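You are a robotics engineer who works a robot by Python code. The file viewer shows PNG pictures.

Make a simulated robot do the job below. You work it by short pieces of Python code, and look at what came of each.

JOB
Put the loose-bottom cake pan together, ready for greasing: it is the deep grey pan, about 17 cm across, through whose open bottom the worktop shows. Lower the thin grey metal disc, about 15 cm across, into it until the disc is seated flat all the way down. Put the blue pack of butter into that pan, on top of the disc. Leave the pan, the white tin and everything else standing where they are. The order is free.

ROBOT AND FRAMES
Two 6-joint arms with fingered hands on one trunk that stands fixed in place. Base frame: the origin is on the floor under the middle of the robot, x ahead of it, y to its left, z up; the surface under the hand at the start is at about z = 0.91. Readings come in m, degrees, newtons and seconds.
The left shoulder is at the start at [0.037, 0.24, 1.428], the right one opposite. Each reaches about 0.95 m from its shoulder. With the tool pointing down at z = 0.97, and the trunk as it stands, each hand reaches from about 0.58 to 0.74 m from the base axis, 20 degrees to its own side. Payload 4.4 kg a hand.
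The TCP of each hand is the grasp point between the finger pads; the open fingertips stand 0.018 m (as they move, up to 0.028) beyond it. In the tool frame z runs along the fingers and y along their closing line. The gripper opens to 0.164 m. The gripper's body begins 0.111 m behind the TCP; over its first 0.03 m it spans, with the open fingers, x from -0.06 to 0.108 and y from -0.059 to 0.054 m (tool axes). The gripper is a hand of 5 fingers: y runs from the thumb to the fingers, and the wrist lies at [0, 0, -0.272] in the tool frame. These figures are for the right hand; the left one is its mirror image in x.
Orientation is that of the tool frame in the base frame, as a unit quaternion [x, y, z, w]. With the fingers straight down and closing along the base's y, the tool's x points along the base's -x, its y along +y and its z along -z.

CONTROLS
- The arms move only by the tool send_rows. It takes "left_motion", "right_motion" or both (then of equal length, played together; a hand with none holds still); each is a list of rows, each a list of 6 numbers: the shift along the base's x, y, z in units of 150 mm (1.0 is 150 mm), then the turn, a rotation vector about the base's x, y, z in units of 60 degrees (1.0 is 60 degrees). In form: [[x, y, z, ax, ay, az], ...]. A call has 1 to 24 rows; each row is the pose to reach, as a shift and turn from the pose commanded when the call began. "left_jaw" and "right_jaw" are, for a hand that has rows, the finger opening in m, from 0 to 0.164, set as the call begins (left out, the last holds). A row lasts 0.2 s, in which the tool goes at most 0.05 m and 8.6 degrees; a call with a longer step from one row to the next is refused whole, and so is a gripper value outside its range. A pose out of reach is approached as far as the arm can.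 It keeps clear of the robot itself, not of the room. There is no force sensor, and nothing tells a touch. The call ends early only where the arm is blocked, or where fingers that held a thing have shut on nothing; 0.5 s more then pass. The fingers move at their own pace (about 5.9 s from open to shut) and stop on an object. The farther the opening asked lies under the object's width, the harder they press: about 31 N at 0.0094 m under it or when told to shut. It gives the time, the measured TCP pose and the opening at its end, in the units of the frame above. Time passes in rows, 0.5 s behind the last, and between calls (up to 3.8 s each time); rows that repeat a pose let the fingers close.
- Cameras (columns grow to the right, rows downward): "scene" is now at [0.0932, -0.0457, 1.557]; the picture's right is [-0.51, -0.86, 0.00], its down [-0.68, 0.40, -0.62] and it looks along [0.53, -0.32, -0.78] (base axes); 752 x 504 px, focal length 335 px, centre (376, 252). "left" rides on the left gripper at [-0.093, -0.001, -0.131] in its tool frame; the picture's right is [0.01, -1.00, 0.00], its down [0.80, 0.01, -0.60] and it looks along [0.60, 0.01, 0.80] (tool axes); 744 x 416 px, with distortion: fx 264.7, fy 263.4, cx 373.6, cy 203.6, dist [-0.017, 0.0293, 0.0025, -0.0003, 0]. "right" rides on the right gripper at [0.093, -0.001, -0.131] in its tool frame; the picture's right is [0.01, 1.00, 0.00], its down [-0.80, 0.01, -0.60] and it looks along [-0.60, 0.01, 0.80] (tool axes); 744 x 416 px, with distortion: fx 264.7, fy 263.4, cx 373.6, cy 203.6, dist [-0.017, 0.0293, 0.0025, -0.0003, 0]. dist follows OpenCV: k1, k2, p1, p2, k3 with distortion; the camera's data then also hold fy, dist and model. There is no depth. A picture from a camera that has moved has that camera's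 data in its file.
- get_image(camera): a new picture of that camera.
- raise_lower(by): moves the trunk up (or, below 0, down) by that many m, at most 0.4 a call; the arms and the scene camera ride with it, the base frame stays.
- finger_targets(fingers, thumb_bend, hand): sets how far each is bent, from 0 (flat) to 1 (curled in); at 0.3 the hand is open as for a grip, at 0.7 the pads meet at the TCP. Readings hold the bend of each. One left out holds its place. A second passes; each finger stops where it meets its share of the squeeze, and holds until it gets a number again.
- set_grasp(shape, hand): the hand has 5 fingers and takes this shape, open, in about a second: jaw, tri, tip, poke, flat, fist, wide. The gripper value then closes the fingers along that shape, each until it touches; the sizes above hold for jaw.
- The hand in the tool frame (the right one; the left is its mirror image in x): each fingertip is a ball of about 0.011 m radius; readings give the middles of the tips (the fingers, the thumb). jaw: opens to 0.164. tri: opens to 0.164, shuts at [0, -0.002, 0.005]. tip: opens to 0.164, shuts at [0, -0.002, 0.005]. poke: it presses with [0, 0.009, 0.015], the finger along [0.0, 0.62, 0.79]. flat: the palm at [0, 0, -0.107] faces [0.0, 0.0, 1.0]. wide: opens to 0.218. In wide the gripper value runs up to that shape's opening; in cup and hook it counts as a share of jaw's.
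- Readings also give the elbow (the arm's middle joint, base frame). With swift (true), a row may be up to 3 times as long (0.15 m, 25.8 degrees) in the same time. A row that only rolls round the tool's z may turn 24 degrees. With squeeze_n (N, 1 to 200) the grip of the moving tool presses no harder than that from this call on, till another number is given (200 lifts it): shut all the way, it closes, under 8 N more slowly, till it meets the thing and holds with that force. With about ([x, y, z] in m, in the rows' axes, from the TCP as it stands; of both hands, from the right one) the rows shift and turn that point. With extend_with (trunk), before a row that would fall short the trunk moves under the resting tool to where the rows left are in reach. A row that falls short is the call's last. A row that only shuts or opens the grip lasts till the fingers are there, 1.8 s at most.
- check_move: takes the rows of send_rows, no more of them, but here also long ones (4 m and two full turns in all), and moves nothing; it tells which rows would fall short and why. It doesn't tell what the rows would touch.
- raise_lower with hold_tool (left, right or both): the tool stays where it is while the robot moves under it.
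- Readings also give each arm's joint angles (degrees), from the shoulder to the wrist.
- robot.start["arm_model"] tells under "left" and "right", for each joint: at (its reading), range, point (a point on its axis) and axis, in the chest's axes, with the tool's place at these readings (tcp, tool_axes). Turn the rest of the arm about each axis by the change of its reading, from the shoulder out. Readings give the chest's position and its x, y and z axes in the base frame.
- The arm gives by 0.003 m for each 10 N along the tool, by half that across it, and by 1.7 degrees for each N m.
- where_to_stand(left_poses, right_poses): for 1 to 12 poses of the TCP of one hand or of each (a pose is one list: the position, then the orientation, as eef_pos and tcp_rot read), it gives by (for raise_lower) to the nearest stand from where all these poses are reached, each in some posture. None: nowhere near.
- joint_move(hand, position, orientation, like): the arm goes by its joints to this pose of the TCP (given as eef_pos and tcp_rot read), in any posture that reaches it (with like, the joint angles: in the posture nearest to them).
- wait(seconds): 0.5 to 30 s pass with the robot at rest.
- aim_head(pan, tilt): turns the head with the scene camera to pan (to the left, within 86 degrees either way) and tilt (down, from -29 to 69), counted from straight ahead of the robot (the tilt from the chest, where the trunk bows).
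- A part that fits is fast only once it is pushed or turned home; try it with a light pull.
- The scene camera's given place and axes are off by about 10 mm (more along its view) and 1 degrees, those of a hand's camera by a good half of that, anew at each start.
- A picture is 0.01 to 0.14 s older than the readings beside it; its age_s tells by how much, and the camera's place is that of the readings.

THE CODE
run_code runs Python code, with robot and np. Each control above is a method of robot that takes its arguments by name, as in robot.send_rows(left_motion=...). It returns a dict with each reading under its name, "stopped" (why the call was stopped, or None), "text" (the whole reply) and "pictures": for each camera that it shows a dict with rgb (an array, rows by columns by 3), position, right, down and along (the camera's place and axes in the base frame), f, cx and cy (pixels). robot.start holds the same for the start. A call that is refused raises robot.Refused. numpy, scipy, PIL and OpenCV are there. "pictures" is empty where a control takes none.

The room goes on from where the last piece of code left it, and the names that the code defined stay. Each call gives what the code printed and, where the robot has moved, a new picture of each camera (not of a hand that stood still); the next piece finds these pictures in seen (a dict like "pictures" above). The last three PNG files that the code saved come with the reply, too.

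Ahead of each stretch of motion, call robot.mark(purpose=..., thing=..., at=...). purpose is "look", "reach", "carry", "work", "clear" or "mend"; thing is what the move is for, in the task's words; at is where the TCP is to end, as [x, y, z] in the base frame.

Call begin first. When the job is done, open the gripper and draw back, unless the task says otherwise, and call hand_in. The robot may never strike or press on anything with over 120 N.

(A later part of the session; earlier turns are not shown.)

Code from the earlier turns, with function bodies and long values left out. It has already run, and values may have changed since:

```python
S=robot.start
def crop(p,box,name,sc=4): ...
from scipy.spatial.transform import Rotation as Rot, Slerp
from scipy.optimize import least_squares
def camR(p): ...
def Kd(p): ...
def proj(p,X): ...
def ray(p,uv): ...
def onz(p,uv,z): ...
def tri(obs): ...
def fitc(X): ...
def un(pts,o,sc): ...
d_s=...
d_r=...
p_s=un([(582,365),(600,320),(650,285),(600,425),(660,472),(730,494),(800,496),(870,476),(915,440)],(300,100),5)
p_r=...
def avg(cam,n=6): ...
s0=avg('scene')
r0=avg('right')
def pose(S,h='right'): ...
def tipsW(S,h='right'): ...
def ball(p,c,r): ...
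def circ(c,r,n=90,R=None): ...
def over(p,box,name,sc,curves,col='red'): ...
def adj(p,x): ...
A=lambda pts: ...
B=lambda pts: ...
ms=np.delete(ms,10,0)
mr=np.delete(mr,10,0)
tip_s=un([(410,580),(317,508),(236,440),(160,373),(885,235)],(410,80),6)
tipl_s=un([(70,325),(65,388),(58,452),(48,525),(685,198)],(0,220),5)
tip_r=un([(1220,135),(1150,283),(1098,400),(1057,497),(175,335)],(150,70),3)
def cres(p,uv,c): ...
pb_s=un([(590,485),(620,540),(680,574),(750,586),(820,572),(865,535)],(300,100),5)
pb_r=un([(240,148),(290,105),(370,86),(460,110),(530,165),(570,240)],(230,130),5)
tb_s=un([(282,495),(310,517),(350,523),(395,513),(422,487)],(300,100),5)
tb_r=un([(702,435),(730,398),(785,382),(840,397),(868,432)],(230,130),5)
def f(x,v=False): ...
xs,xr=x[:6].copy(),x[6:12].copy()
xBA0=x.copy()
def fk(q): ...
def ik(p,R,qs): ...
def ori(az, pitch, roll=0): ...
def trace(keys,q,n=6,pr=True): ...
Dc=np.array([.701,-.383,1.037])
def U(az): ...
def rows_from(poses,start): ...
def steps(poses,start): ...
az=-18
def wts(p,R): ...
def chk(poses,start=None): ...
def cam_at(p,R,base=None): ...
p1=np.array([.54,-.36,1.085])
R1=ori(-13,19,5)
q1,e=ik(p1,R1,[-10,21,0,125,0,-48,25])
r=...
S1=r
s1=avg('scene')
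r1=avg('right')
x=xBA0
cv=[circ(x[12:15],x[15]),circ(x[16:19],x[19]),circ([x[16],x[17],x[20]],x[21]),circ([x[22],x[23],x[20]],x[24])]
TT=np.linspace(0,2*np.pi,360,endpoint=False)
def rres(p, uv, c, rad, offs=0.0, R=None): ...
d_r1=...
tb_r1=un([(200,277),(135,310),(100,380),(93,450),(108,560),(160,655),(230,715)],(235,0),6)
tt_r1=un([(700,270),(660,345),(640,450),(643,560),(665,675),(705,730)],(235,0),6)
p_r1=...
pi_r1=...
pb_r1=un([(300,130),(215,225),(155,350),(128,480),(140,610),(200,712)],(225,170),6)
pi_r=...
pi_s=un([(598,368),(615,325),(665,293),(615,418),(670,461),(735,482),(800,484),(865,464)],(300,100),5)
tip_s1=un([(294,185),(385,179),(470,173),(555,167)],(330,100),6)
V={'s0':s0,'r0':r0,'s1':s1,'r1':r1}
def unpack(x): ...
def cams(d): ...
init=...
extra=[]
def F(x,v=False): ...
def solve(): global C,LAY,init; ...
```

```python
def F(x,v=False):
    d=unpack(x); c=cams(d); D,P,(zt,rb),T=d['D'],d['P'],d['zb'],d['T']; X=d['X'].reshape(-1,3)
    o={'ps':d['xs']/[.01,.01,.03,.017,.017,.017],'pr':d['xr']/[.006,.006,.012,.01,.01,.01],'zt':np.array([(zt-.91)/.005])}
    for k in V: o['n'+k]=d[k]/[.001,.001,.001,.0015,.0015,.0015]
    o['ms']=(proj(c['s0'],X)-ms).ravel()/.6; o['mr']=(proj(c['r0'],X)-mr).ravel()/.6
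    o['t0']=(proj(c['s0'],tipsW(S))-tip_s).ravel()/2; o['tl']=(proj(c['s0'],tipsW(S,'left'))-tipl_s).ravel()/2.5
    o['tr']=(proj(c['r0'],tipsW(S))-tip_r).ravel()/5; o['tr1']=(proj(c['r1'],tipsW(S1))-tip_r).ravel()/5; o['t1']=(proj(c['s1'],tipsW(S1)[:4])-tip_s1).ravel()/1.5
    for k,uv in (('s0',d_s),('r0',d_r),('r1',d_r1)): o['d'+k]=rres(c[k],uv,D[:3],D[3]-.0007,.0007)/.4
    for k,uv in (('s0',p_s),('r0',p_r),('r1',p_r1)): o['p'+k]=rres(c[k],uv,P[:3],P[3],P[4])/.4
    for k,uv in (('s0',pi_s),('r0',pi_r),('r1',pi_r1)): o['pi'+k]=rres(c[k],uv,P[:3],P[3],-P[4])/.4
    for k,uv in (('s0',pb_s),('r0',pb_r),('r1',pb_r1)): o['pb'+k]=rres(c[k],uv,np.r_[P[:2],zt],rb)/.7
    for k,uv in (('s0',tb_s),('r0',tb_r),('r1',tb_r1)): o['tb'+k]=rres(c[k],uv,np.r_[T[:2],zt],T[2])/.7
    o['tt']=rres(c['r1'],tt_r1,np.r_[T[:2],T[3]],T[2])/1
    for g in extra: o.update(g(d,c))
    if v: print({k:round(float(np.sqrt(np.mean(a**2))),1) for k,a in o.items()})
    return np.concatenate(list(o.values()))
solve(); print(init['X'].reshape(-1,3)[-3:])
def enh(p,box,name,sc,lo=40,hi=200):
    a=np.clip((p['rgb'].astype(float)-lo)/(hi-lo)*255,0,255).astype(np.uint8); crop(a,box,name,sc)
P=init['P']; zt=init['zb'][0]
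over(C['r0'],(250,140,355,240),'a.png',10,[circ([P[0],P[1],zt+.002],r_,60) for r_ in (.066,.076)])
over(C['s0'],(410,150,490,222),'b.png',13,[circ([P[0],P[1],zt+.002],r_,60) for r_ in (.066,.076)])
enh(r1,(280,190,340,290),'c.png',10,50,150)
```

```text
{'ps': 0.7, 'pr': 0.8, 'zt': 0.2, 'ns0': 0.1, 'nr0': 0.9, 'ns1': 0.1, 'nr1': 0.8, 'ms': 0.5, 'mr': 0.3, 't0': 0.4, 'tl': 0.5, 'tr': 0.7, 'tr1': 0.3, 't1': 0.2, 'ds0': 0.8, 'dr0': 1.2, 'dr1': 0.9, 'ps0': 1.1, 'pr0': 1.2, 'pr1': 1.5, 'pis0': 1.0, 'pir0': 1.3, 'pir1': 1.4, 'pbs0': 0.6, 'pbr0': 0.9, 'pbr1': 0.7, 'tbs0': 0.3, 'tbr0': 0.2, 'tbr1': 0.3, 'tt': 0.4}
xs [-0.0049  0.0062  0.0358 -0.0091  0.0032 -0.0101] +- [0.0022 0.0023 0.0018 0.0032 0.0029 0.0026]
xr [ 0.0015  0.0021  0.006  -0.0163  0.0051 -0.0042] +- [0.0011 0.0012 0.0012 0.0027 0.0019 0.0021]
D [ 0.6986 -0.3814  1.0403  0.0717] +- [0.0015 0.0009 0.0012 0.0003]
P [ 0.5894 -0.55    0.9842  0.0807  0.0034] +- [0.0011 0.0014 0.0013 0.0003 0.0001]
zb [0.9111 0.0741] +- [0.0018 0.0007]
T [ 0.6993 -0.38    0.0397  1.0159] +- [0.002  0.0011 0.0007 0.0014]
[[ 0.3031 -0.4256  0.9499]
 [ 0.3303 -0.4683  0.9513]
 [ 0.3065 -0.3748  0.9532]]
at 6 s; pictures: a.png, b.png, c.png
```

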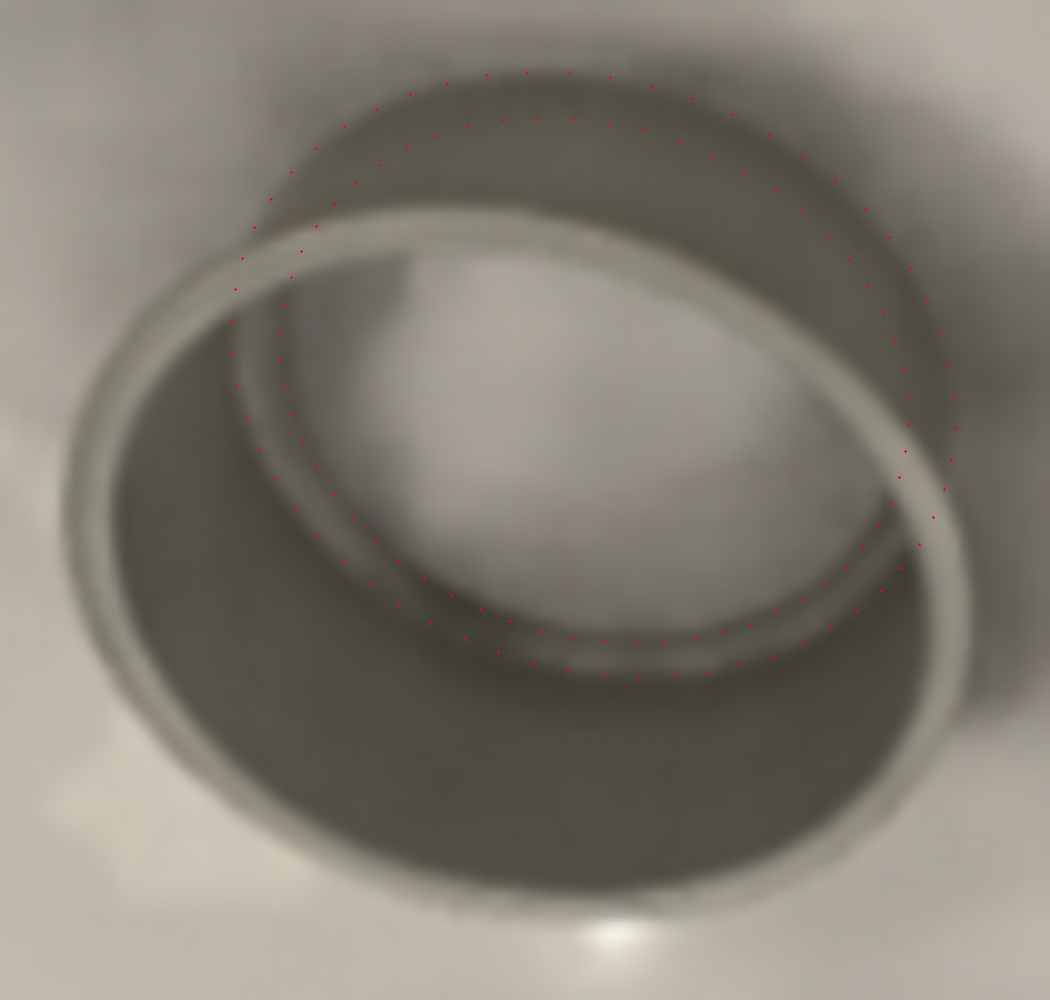

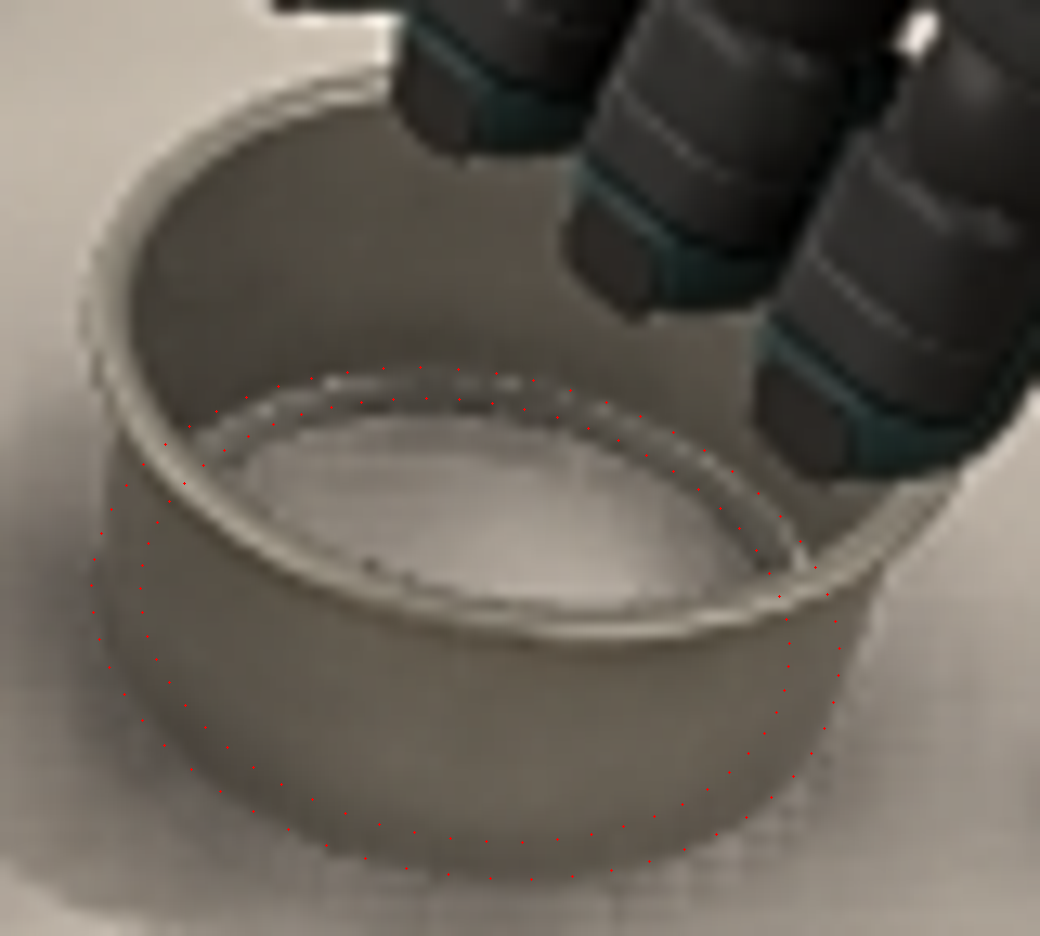

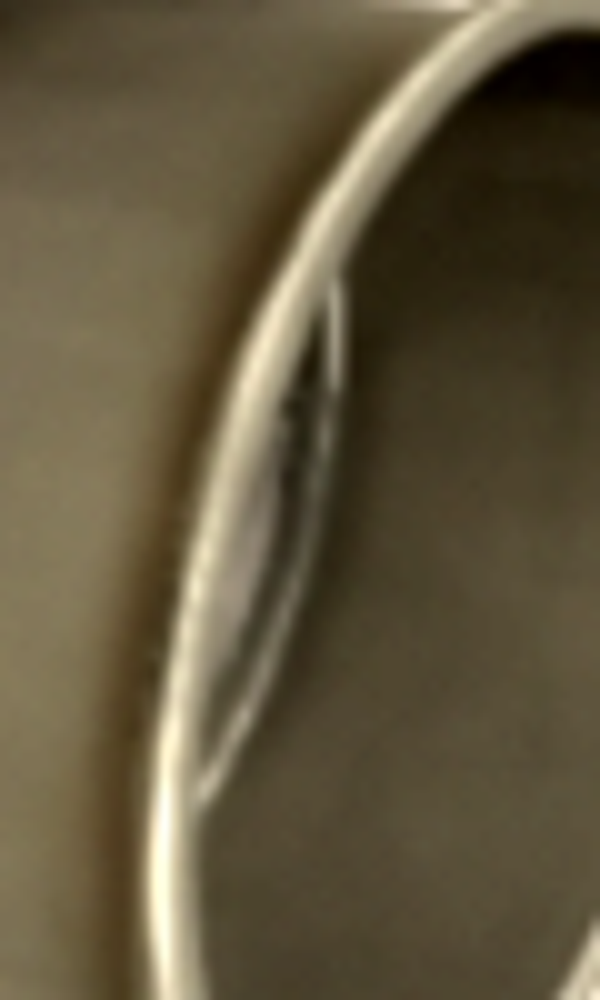

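```python
cmd=(p1.copy(),R1)
def ease(n):
    u=np.linspace(0,1,n+1)[1:]; return 0.35*u+0.65*(3*u**2-2*u**3)
def line(a,b,n,e=True):
    sl=Slerp([0,1],Rot.concatenate([a[1],b[1]])); us=ease(n) if e else np.linspace(0,1,n+1)[1:]
    return [(a[0]+(b[0]-a[0])*u,sl(min(u,1))) for u in us]
def brief(r):
    print('t',r['time'],'stopped',r['stopped']); 
    for k in ('right_eef_pos','right_tcp_rot','right_gripper_width','right_bend','right_fingertips','right_joint angles'): print(' ',k,r[k])
def go(poses,**kw):
    global cmd,last
    r=robot.send_rows(right_motion=[[float(v) for v in row] for row in rows_from(poses,cmd)],**kw); last=r
    brief(r)
    if r['stopped']: print(r['text']); cmd=pose(r)
    else:
        cmd=poses[-1]; t,R=pose(r); print('  err',t-cmd[0],np.degrees((R*cmd[1].inv()).as_rotvec()))
    return r
Dc=init['D'][:3].copy(); az=-16; Rg=ori(az,0)
seg=line(cmd,(Dc-U(az)*.113,Rg),16); print(steps(seg,cmd))
t=chk(seg+[(Dc-U(az)*.06,Rg)],cmd); print(t)
if t.startswith('every'):
    S2=go(seg,right_jaw=0.03)
```

```text
(np.float64(0.005589979304227375), np.float64(1.6285382919493996))
every row is in reach
right fingertips at the last pose, as now bent (base frame): [[0.659, -0.325, 1.133], [0.651, -0.353, 1.133], [0.644, -0.38, 1.133], [0.636, -0.408, 1.133], [0.645, -0.366, 0.944]]
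t 9.7 stopped None
  right_eef_pos [0.5892, -0.3489, 1.041]
  right_tcp_rot [0.564, 0.426, 0.426, 0.564]
  right_gripper_width 0.0307
  right_bend [0.63, 0.63]
  right_fingertips [[0.0425, 0.0262, 0.0054], [0.0137, 0.026, 0.0062], [-0.0139, 0.0258, 0.0066], [-0.043, 0.0263, 0.0061], [0.0005, -0.0289, 0.0033]]
  right_joint angles [-8.7, 3.0, 0.0, 100.1, -80.8, -14.0, 83.8]
  err [-0.0008  0.0014  0.0007] [-0.     -0.      0.1289]
at 10 s; pictures: scene, right
```

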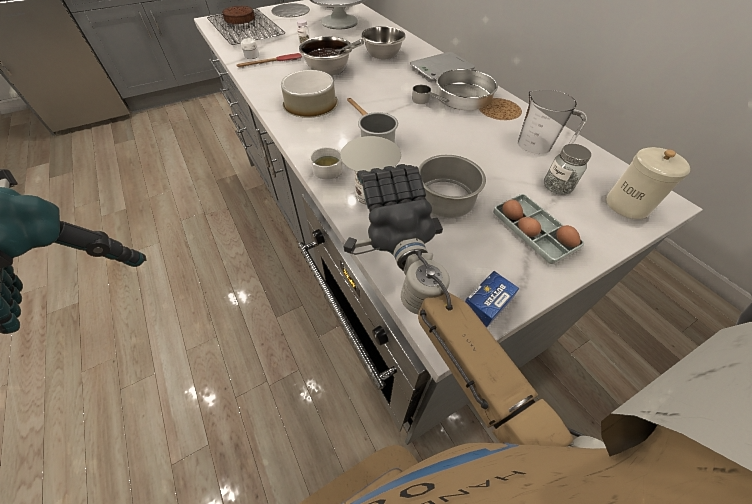

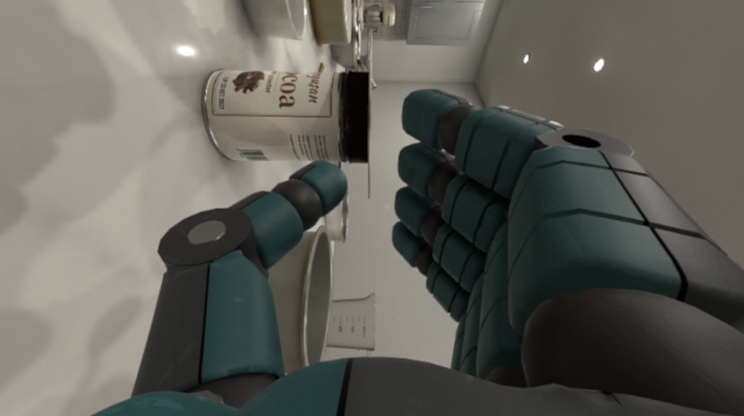

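```python
s2=avg('scene'); r2=avg('right')
def model():
    D,P,T=init['D'],init['P'],init['T']; zt,rb=init['zb']
    return [circ(D[:3],D[3]),circ(P[:3],P[3]),circ([P[0],P[1],zt],rb),circ([T[0],T[1],zt],T[2]),circ([T[0],T[1],T[3]],T[2])]
c2=adj(r2,init['xr'])
over(c2,(190,20,470,270),'a.png',4,model()+[ball(c2,c,.011) for c in tipsW(S2)])
over(adj(s2,init['xs']),(410,145,495,222),'b.png',12,model()[1:3])
crop(r2,(120,140,380,416),'c.png',4)
t,R=pose(S2); print(R.inv().apply(r2['position']-t), cmd[1].inv().apply(r2['position']-cmd[0]), R1.inv().apply(r1['position']-p1))
```

```text
[ 0.0923 -0.0009 -0.1316] [ 0.0931 -0.0002 -0.1329] [ 0.0915 -0.0013 -0.1321]
at 10 s; pictures: a.png, b.png, c.png
```

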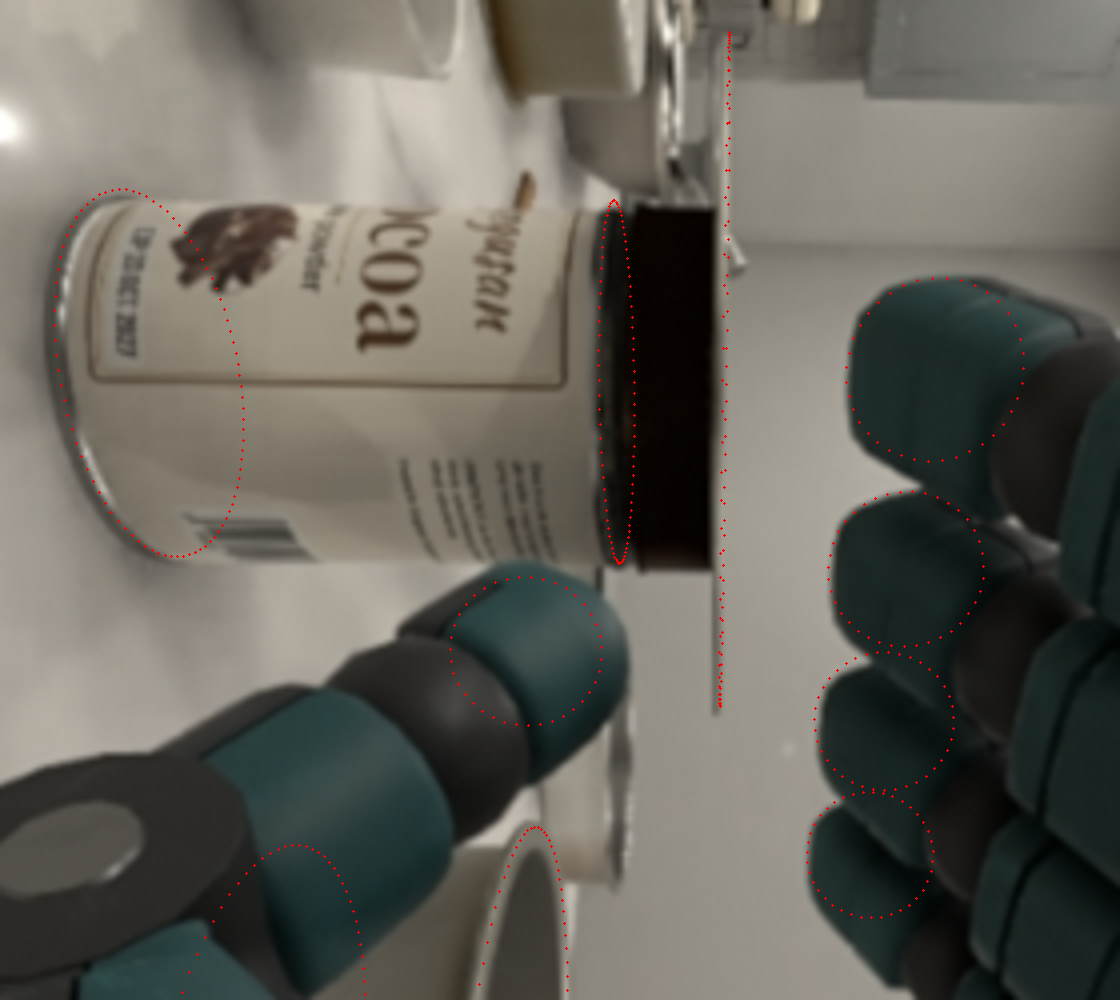

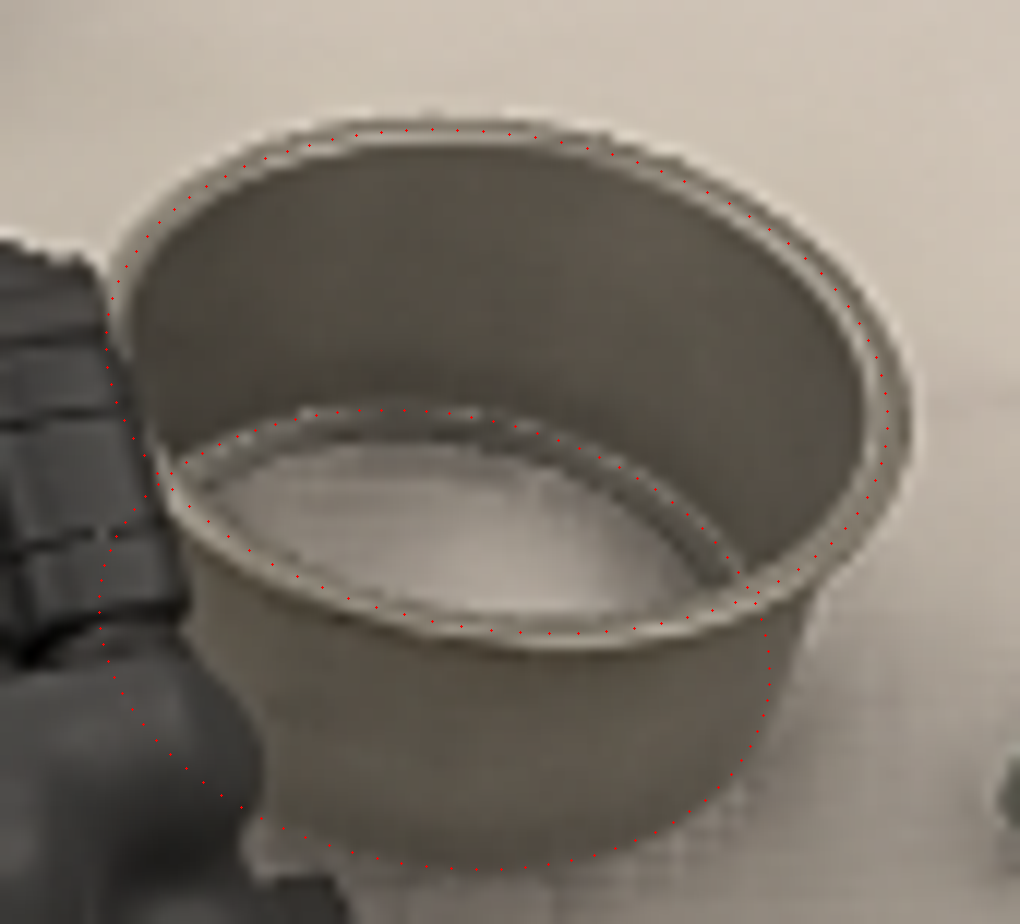

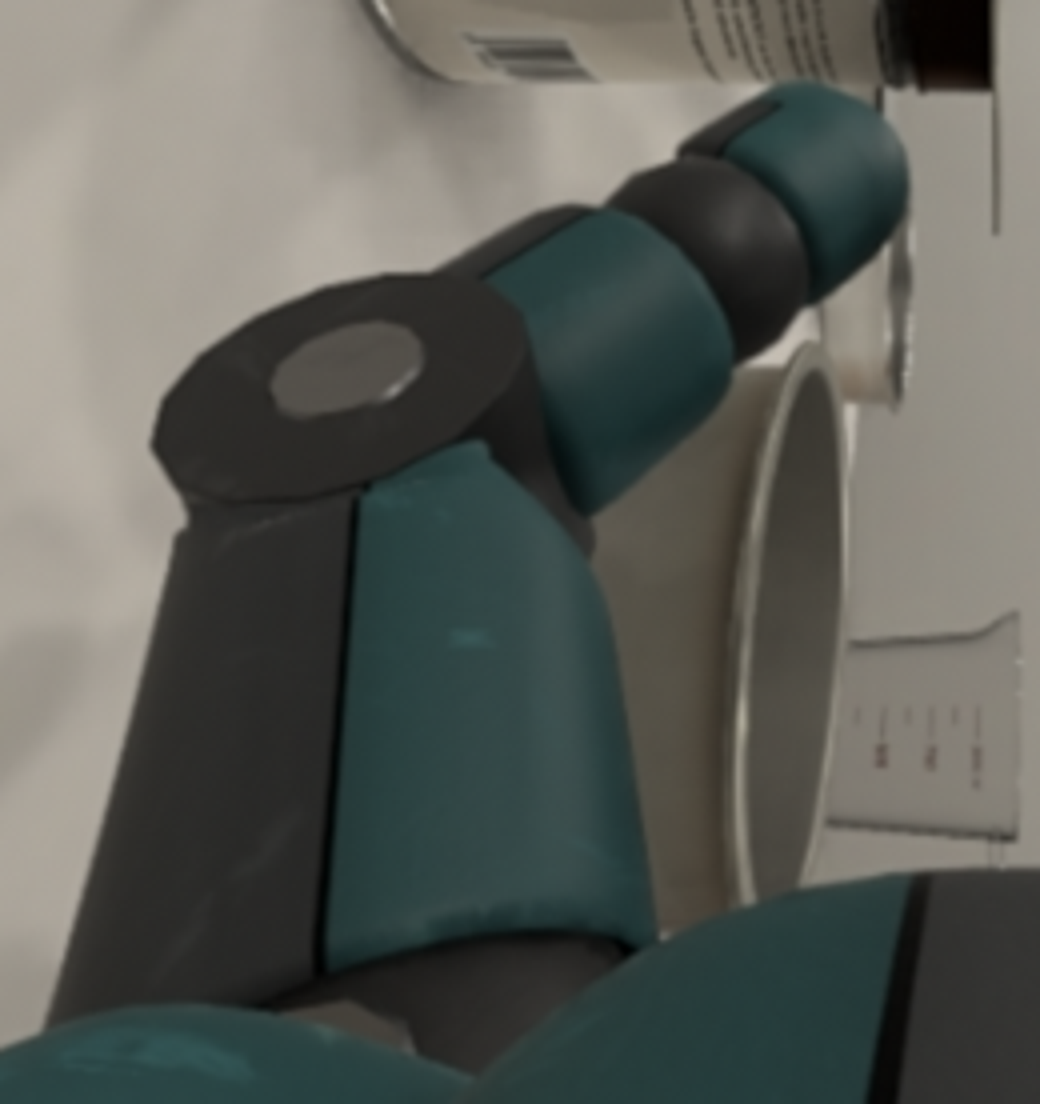

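```python
def toolcam():
    b=adj(r2,init['xr']); t,R=pose(S2); q=dict(b); q['position']=R.inv().apply(b['position']-t)
    for k in ('right','down','along'): q[k]=R.inv().apply(b[k])
    return q
tc=toolcam()
def onx(p,uv,xx):
    v=ray(p,uv); return p['position']+v*((xx-p['position'][0])/v[:,0])[:,None]
print('hub',onx(tc,un([(348,370),(152,440),(528,340),(400,274),(260,503)],(120,140),4),.016))
print('hub open',onx(tc,[(181.5,239)],.016),'finger hub open',onx(tc,[(646,151)],.056),'finger hub',onx(tc,[(582,141)],.056))
g=Dc-U(az)*.0622; g[2]=1.0397
seg=line(cmd,(g,Rg),7)
go(seg)
S3a=last; r3a=avg('right',3); c=adj(r3a,init['xr'])
over(c,(120,0,470,300),'a.png',3,model()+[ball(c,k,.011) for k in tipsW(last)])
```

```text
hub [[ 0.016  -0.0614 -0.0555]
 [ 0.016  -0.0737 -0.0645]
 [ 0.016  -0.0461 -0.051 ]
 [ 0.016  -0.0633 -0.041 ]
 [ 0.016  -0.0607 -0.0713]]
hub open [[ 0.016  -0.0686 -0.0593]] finger hub open [[ 0.056   0.0734 -0.063 ]] finger hub [[ 0.056   0.0609 -0.0568]]
t 11.5 stopped None
  right_eef_pos [0.6386, -0.3651, 1.0389]
  right_tcp_rot [0.565, 0.427, 0.424, 0.564]
  right_gripper_width 0.0307
  right_bend [0.63, 0.63]
  right_fingertips [[0.0425, 0.0262, 0.0054], [0.0137, 0.026, 0.0062], [-0.0139, 0.0258, 0.0066], [-0.043, 0.0263, 0.0061], [0.0005, -0.0289, 0.0033]]
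  right_joint angles [-1.0, 6.8, 0.0, 92.1, -80.1, -15.9, 86.8]
  err [-0.0002 -0.0008 -0.0008] [-0.0816  0.243   0.0154]
at 11 s; pictures: scene, right, a.png
```

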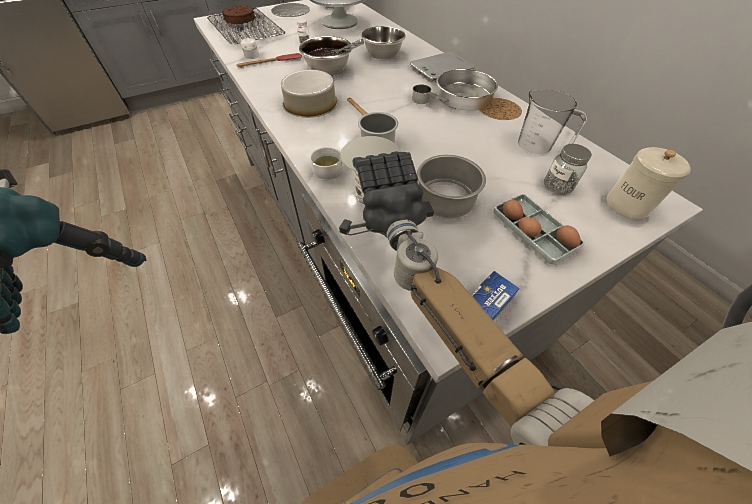

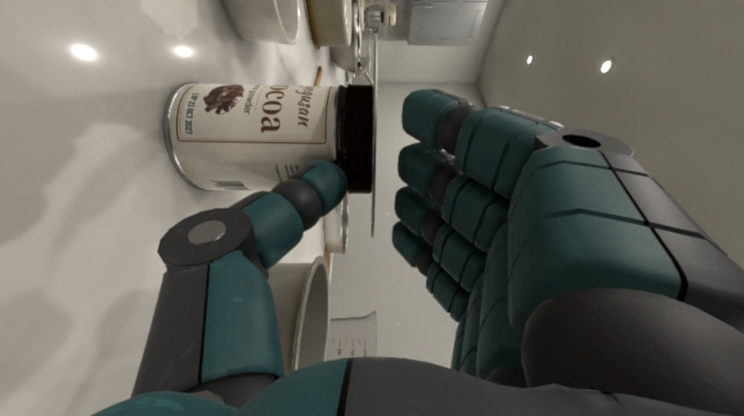

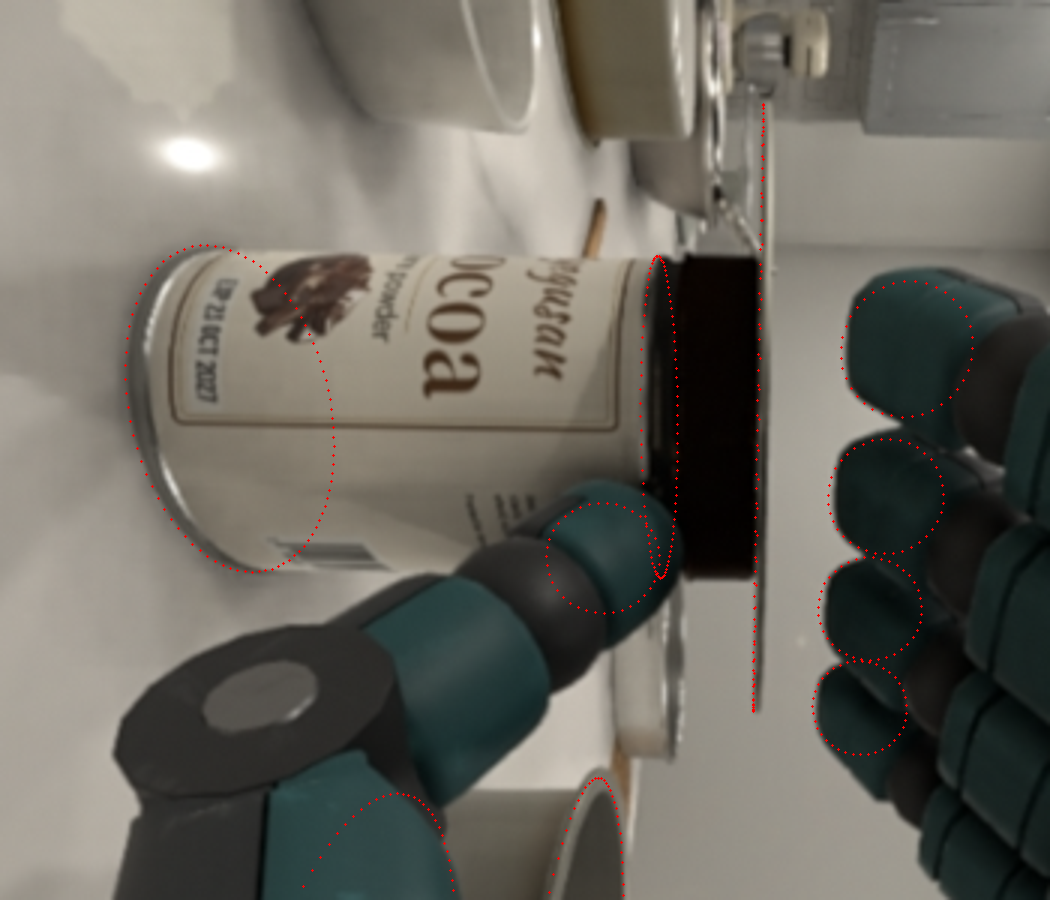

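```python
S3=go([cmd],right_jaw=0.0)
```

```text
t 13.5 stopped None
  right_eef_pos [0.6389, -0.3628, 1.0399]
  right_tcp_rot [0.565, 0.426, 0.425, 0.564]
  right_gripper_width 0.0014
  right_bend [0.71, 0.72]
  right_fingertips [[0.0434, 0.0101, 0.0059], [0.0141, 0.0097, 0.0059], [-0.0136, 0.0099, 0.0055], [-0.043, 0.0102, 0.0057], [-0.0001, -0.012, 0.0024]]
  right_joint angles [-1.0, 6.8, 0.0, 92.2, -80.1, -16.0, 86.8]
  err [0.0001 0.0015 0.0002] [0.016  0.1135 0.0154]
at 14 s; pictures: scene, right
```

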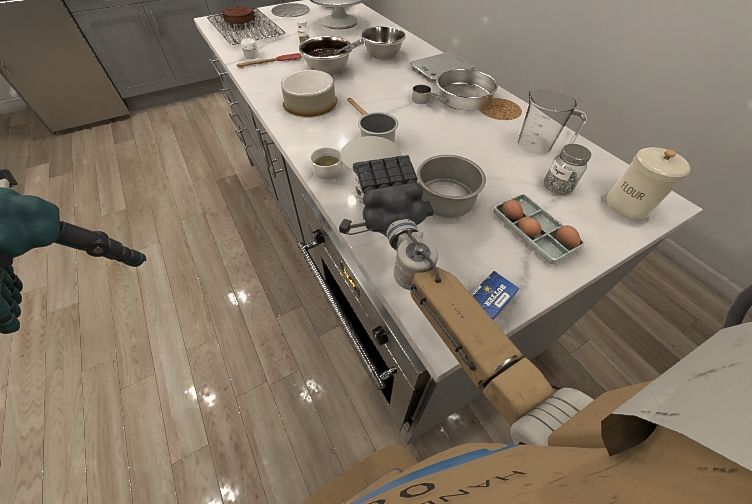

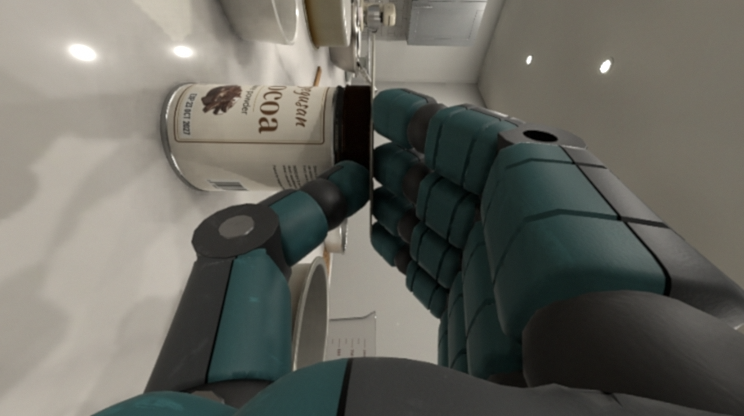

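```python
Pc=init['P'][:3].copy()
robot.mark(purpose='carry',thing='thin grey metal disc',at=[float(Pc[0]-.03),float(Pc[1]),1.015])
S4=go(line(cmd,(cmd[0]+[0,0,.055],Rg),7))
s4=avg('scene',4); r4=avg('right',4)
crop(s4,(320,90,500,240),'a.png',5)
```

```text
t 15.3 stopped None
  right_eef_pos [0.6395, -0.3642, 1.0933]
  right_tcp_rot [0.565, 0.426, 0.425, 0.564]
  right_gripper_width 0.0006
  right_bend [0.71, 0.73]
  right_fingertips [[0.0434, 0.0101, 0.0059], [0.0141, 0.0097, 0.0059], [-0.0136, 0.0099, 0.0055], [-0.043, 0.0102, 0.0057], [0.0002, -0.0117, 0.0016]]
  right_joint angles [-1.0, 7.9, 0.0, 101.5, -52.5, -20.0, 58.9]
  err [ 0.0007  0.0001 -0.0014] [0.016  0.1135 0.0154]
at 15 s; pictures: scene, right, a.png
```

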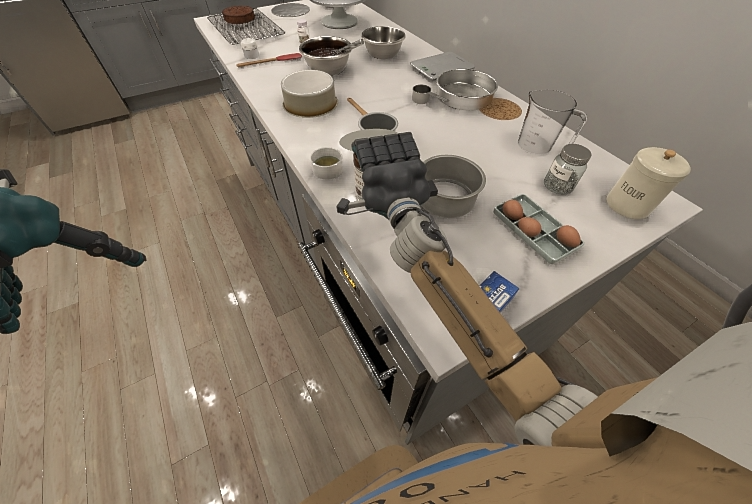

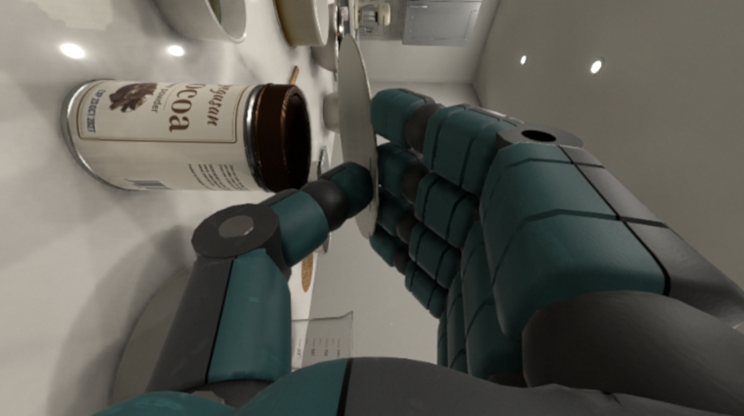

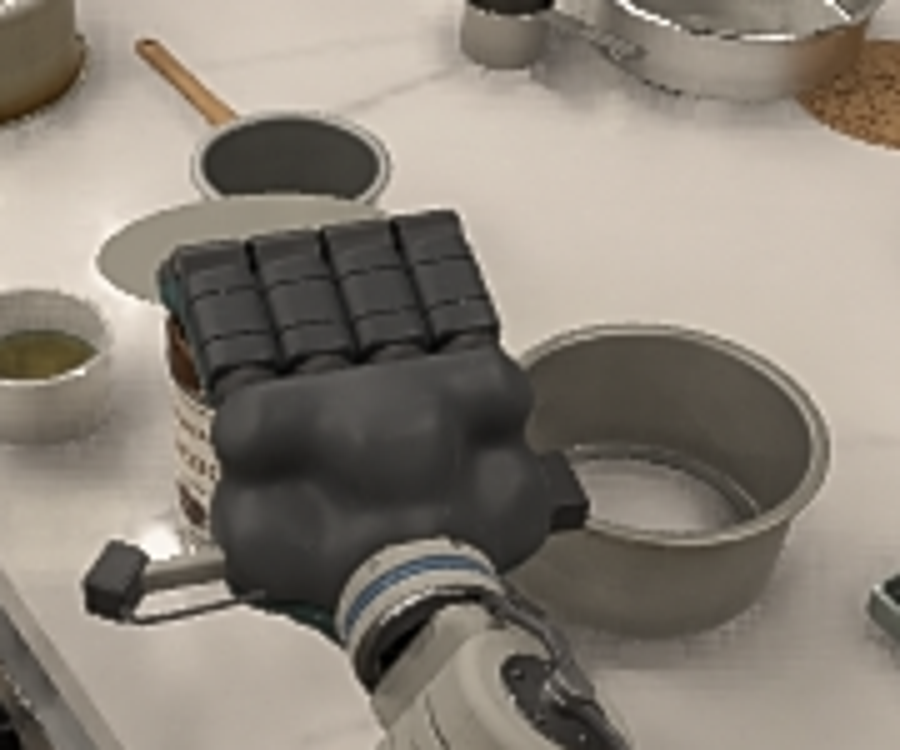

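```python
def disc_tool(droop,cx=0.,dist=.058,piv=(0,-.0003,.004),roll=0):
    R=Rot.from_euler('z',roll,degrees=True)*Rot.from_euler('x',droop,degrees=True)
    c=np.array(piv)+R.apply([cx,0,dist]); return c,R*Rot.from_euler('x',-90,degrees=True)
tc['rgb']=r4['rgb']
c,R=disc_tool(13)
over(tc,(290,20,440,250),'a.png',5,[circ(c,.072,90,R)])
crop(r4,(290,20,440,250),'b.png',5)
```

```text
at 15 s; pictures: a.png, b.png
```

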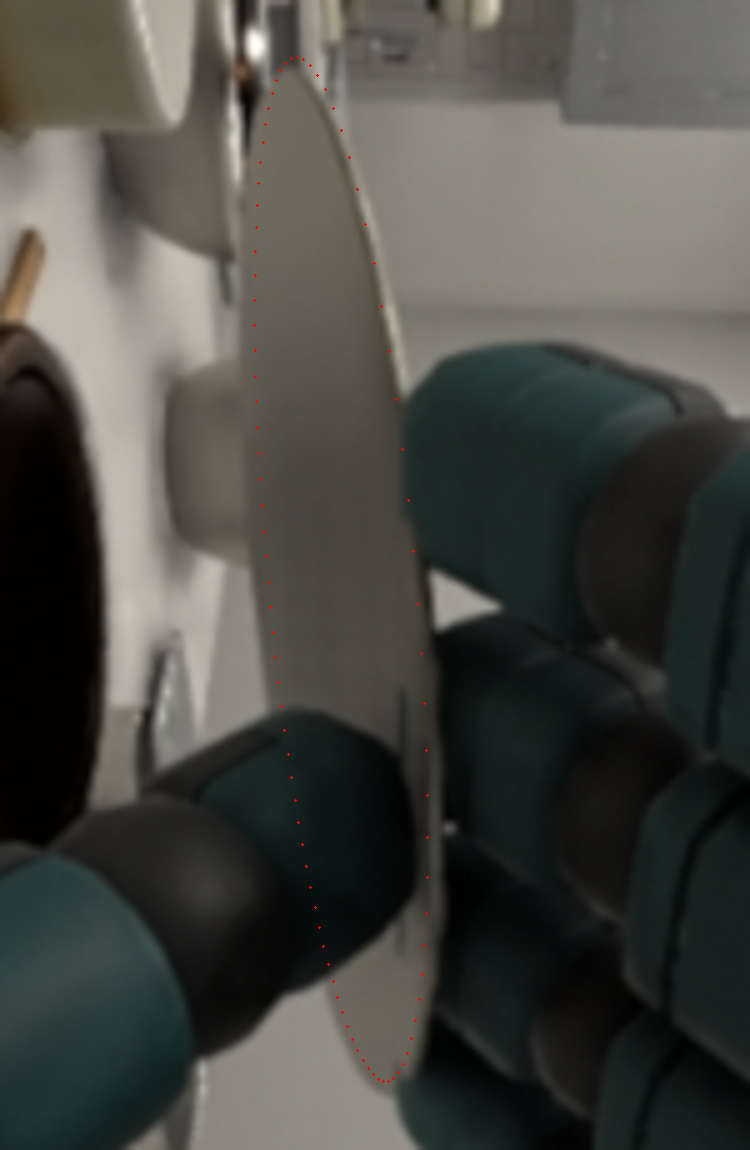

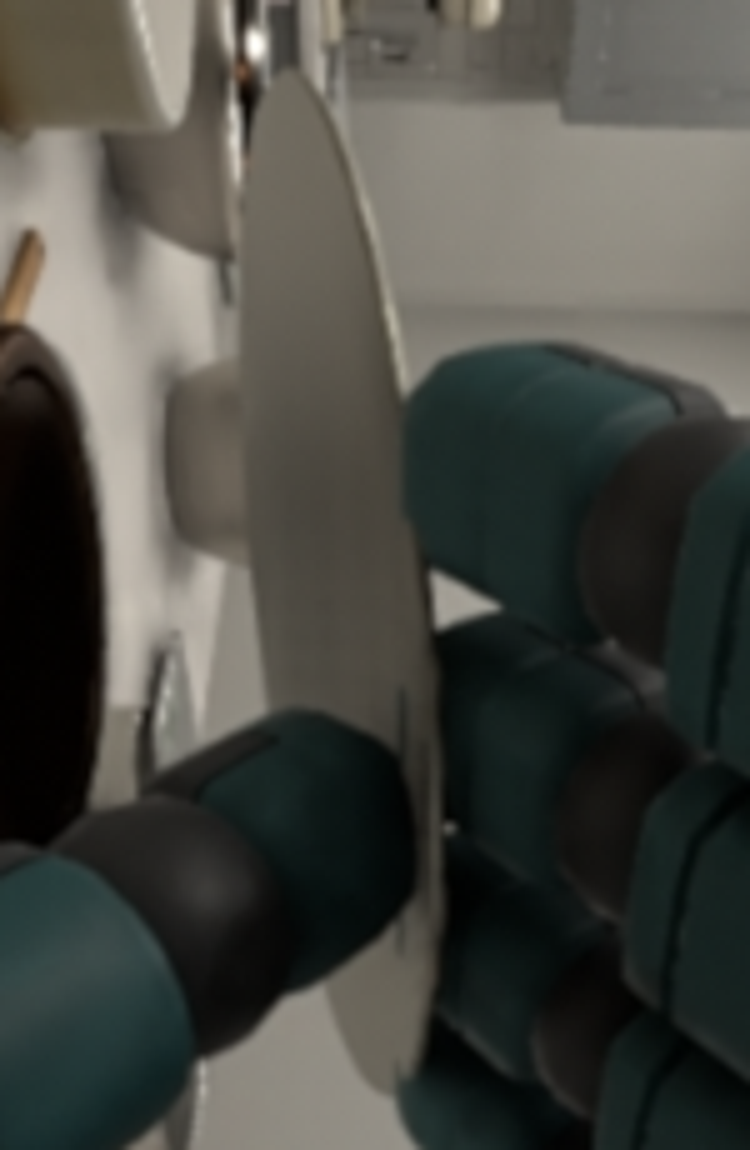

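```python
dh4=un([(288,67),(258,120),(243,220),(241,350),(247,520),(266,700),(328,990),(355,1065),(388,1092),(432,1020),(442,900),(440,730),(430,590),(404,370),(378,235),(345,130),(315,82)],(290,20),5)
ds4=un([(95,262),(112,233),(160,211),(230,198),(300,194),(370,207),(110,287),(150,303)],(320,90),5)
def fitdisc(obs,x0=(14,0,.058,0,0),rad=.072):
    def g(x):
        c,R=disc_tool(x[0],x[1],x[2],(0,x[3],.004),x[4])
        return np.concatenate([rres(p,uv,c,rad-.0007,.0007,R) for p,uv in obs]+[[x[3]/.002,x[4]/2]])
    s=least_squares(g,x0,x_scale=[1,.001,.001,.001,1]); print(s.x,np.round(s.fun,1)); return s.x
def intool(p,t,R):
    q=dict(p); q['position']=R.inv().apply(p['position']-t)
    for k in ('right','down','along'): q[k]=R.inv().apply(p[k])
    return q
xd=fitdisc([(tc,dh4)])
xd=fitdisc([(tc,dh4),(intool(adj(s4,init['xs']),*cmd),ds4)])
print('hub',onx(tc,[(236,226)],.016))
def discW(ps,xd,n=180,rad=.072):
    c,R=disc_tool(xd[0],xd[1],xd[2],(0,xd[3],.004),xd[4]); return ps[0]+ps[1].apply(circ(c,rad,n,R))
end=(np.array([Pc[0]-.040,Pc[1],1.09]),ori(0,30))
n=16; seg=[]
for u in ease(n):
    p=cmd[0]+(end[0]-cmd[0])*u+np.array([0,0,.008*np.sin(np.pi*u)])
    seg.append((p,ori(az*(1-u),30*u**1.5)))
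T=init['T']
for ps in seg:
    X=discW(ps,xd); dt=np.hypot(np.maximum(np.linalg.norm(X[:,:2]-T[:2],axis=1)-.041,0),np.maximum(X[:,2]-1.039,0)).min()
    hub=ps[0]+ps[1].apply([0,-.05,-.053]); print(ps[0],round(dt,3),round(X[:,2].min(),3),round(hub[2]-.016,3))
print(steps(seg,cmd),chk(seg,cmd))
```

```text
[14.3136 -0.0009  0.0566  0.0002  0.2037] [ 0.1 -0.2  0.1 -0.1  0.2  0.2 -0.4  0.3 -0.1  0.4 -0.  -0.3 -0.4  0.   0.3  0.3 -0.2  0.1  0.1]
[14.2544 -0.0003  0.0556 -0.0001  0.1113] [-0.6 -0.5 -0.1 -0.2  0.3  0.3 -0.4  0.2 -0.5  0.3 -0.  -0.2 -0.3  0.1  0.4  0.2 -0.5  0.7  0.3 -0.1 -0.4 -0.1 -0.4  1.   0.7 -0.   0.1]
hub [[ 0.016  -0.0518 -0.052 ]]
[ 0.6362 -0.3697  1.0953] 0.033 1.063 1.029
[ 0.6324 -0.3776  1.0961] 0.031 1.063 1.031
[ 0.6276 -0.3876  1.0972] 0.028 1.063 1.032
[ 0.6219 -0.3994  1.0983] 0.026 1.061 1.035
[ 0.6155 -0.4126  1.0993] 0.023 1.059 1.037
[ 0.6087 -0.4268  1.1001] 0.02 1.056 1.04
[ 0.6015 -0.4418  1.1005] 0.017 1.051 1.042
[ 0.5941 -0.4571  1.1004] 0.015 1.046 1.045
[ 0.5867 -0.4724  1.0997] 0.016 1.04 1.047
[ 0.5795 -0.4874  1.0986] 0.024 1.033 1.049
[ 0.5726 -0.5017  1.0971] 0.037 1.026 1.051
[ 0.5663 -0.5149  1.0954] 0.052 1.019 1.053
[ 0.5606 -0.5267  1.0937] 0.066 1.012 1.054
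[ 0.5558 -0.5367  1.0921] 0.078 1.006 1.055
[ 0.552  -0.5446  1.0909] 0.087 1.002 1.056
[ 0.5494 -0.55    1.09  ] 0.094 0.999 1.057
(np.float64(0.01701760896931204), np.float64(3.1434627406916142)) every row is in reach
right fingertips at the last pose, as now bent (base frame): [[0.56, -0.507, 1.096], [0.56, -0.536, 1.096], [0.56, -0.564, 1.096], [0.56, -0.593, 1.096], [0.544, -0.55, 1.079]]
at 15 s; pictures: scene
```

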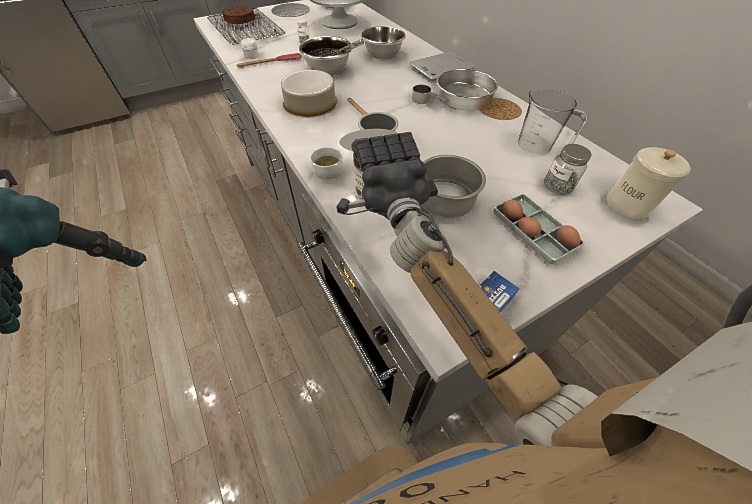

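```python
S5=go(seg); cmd5=cmd
s5=avg('scene',6); r5=avg('right',6)
c=adj(r5,init['xr']); P=init['P']; zt=init['zb'][0]
over(c,(130,0,450,300),'a.png',4,[circ(P[:3],P[3]),circ([P[0],P[1],zt+.002],.066),circ([P[0],P[1],zt+.002],.075),discW(cmd,xd,60)])
over(adj(s5,init['xs']),(390,110,520,230),'b.png',8,[circ(P[:3],P[3],40),discW(cmd,xd,40)])
```

```text
t 19.0 stopped None
  right_eef_pos [0.5511, -0.5504, 1.0895]
  right_tcp_rot [0.614, 0.612, 0.354, 0.35]
  right_gripper_width 0.0004
  right_bend [0.71, 0.73]
  right_fingertips [[0.0434, 0.0101, 0.0059], [0.0141, 0.0097, 0.0059], [-0.0136, 0.0099, 0.0055], [-0.043, 0.0102, 0.0057], [0.0006, -0.012, 0.0018]]
  right_joint angles [-15.0, 69.0, 0.0, 104.5, 45.9, -22.6, 24.1]
  err [ 0.0017 -0.0004 -0.0005] [0.3618 0.2689 0.0217]
at 19 s; pictures: scene, right, a.png, b.png
```

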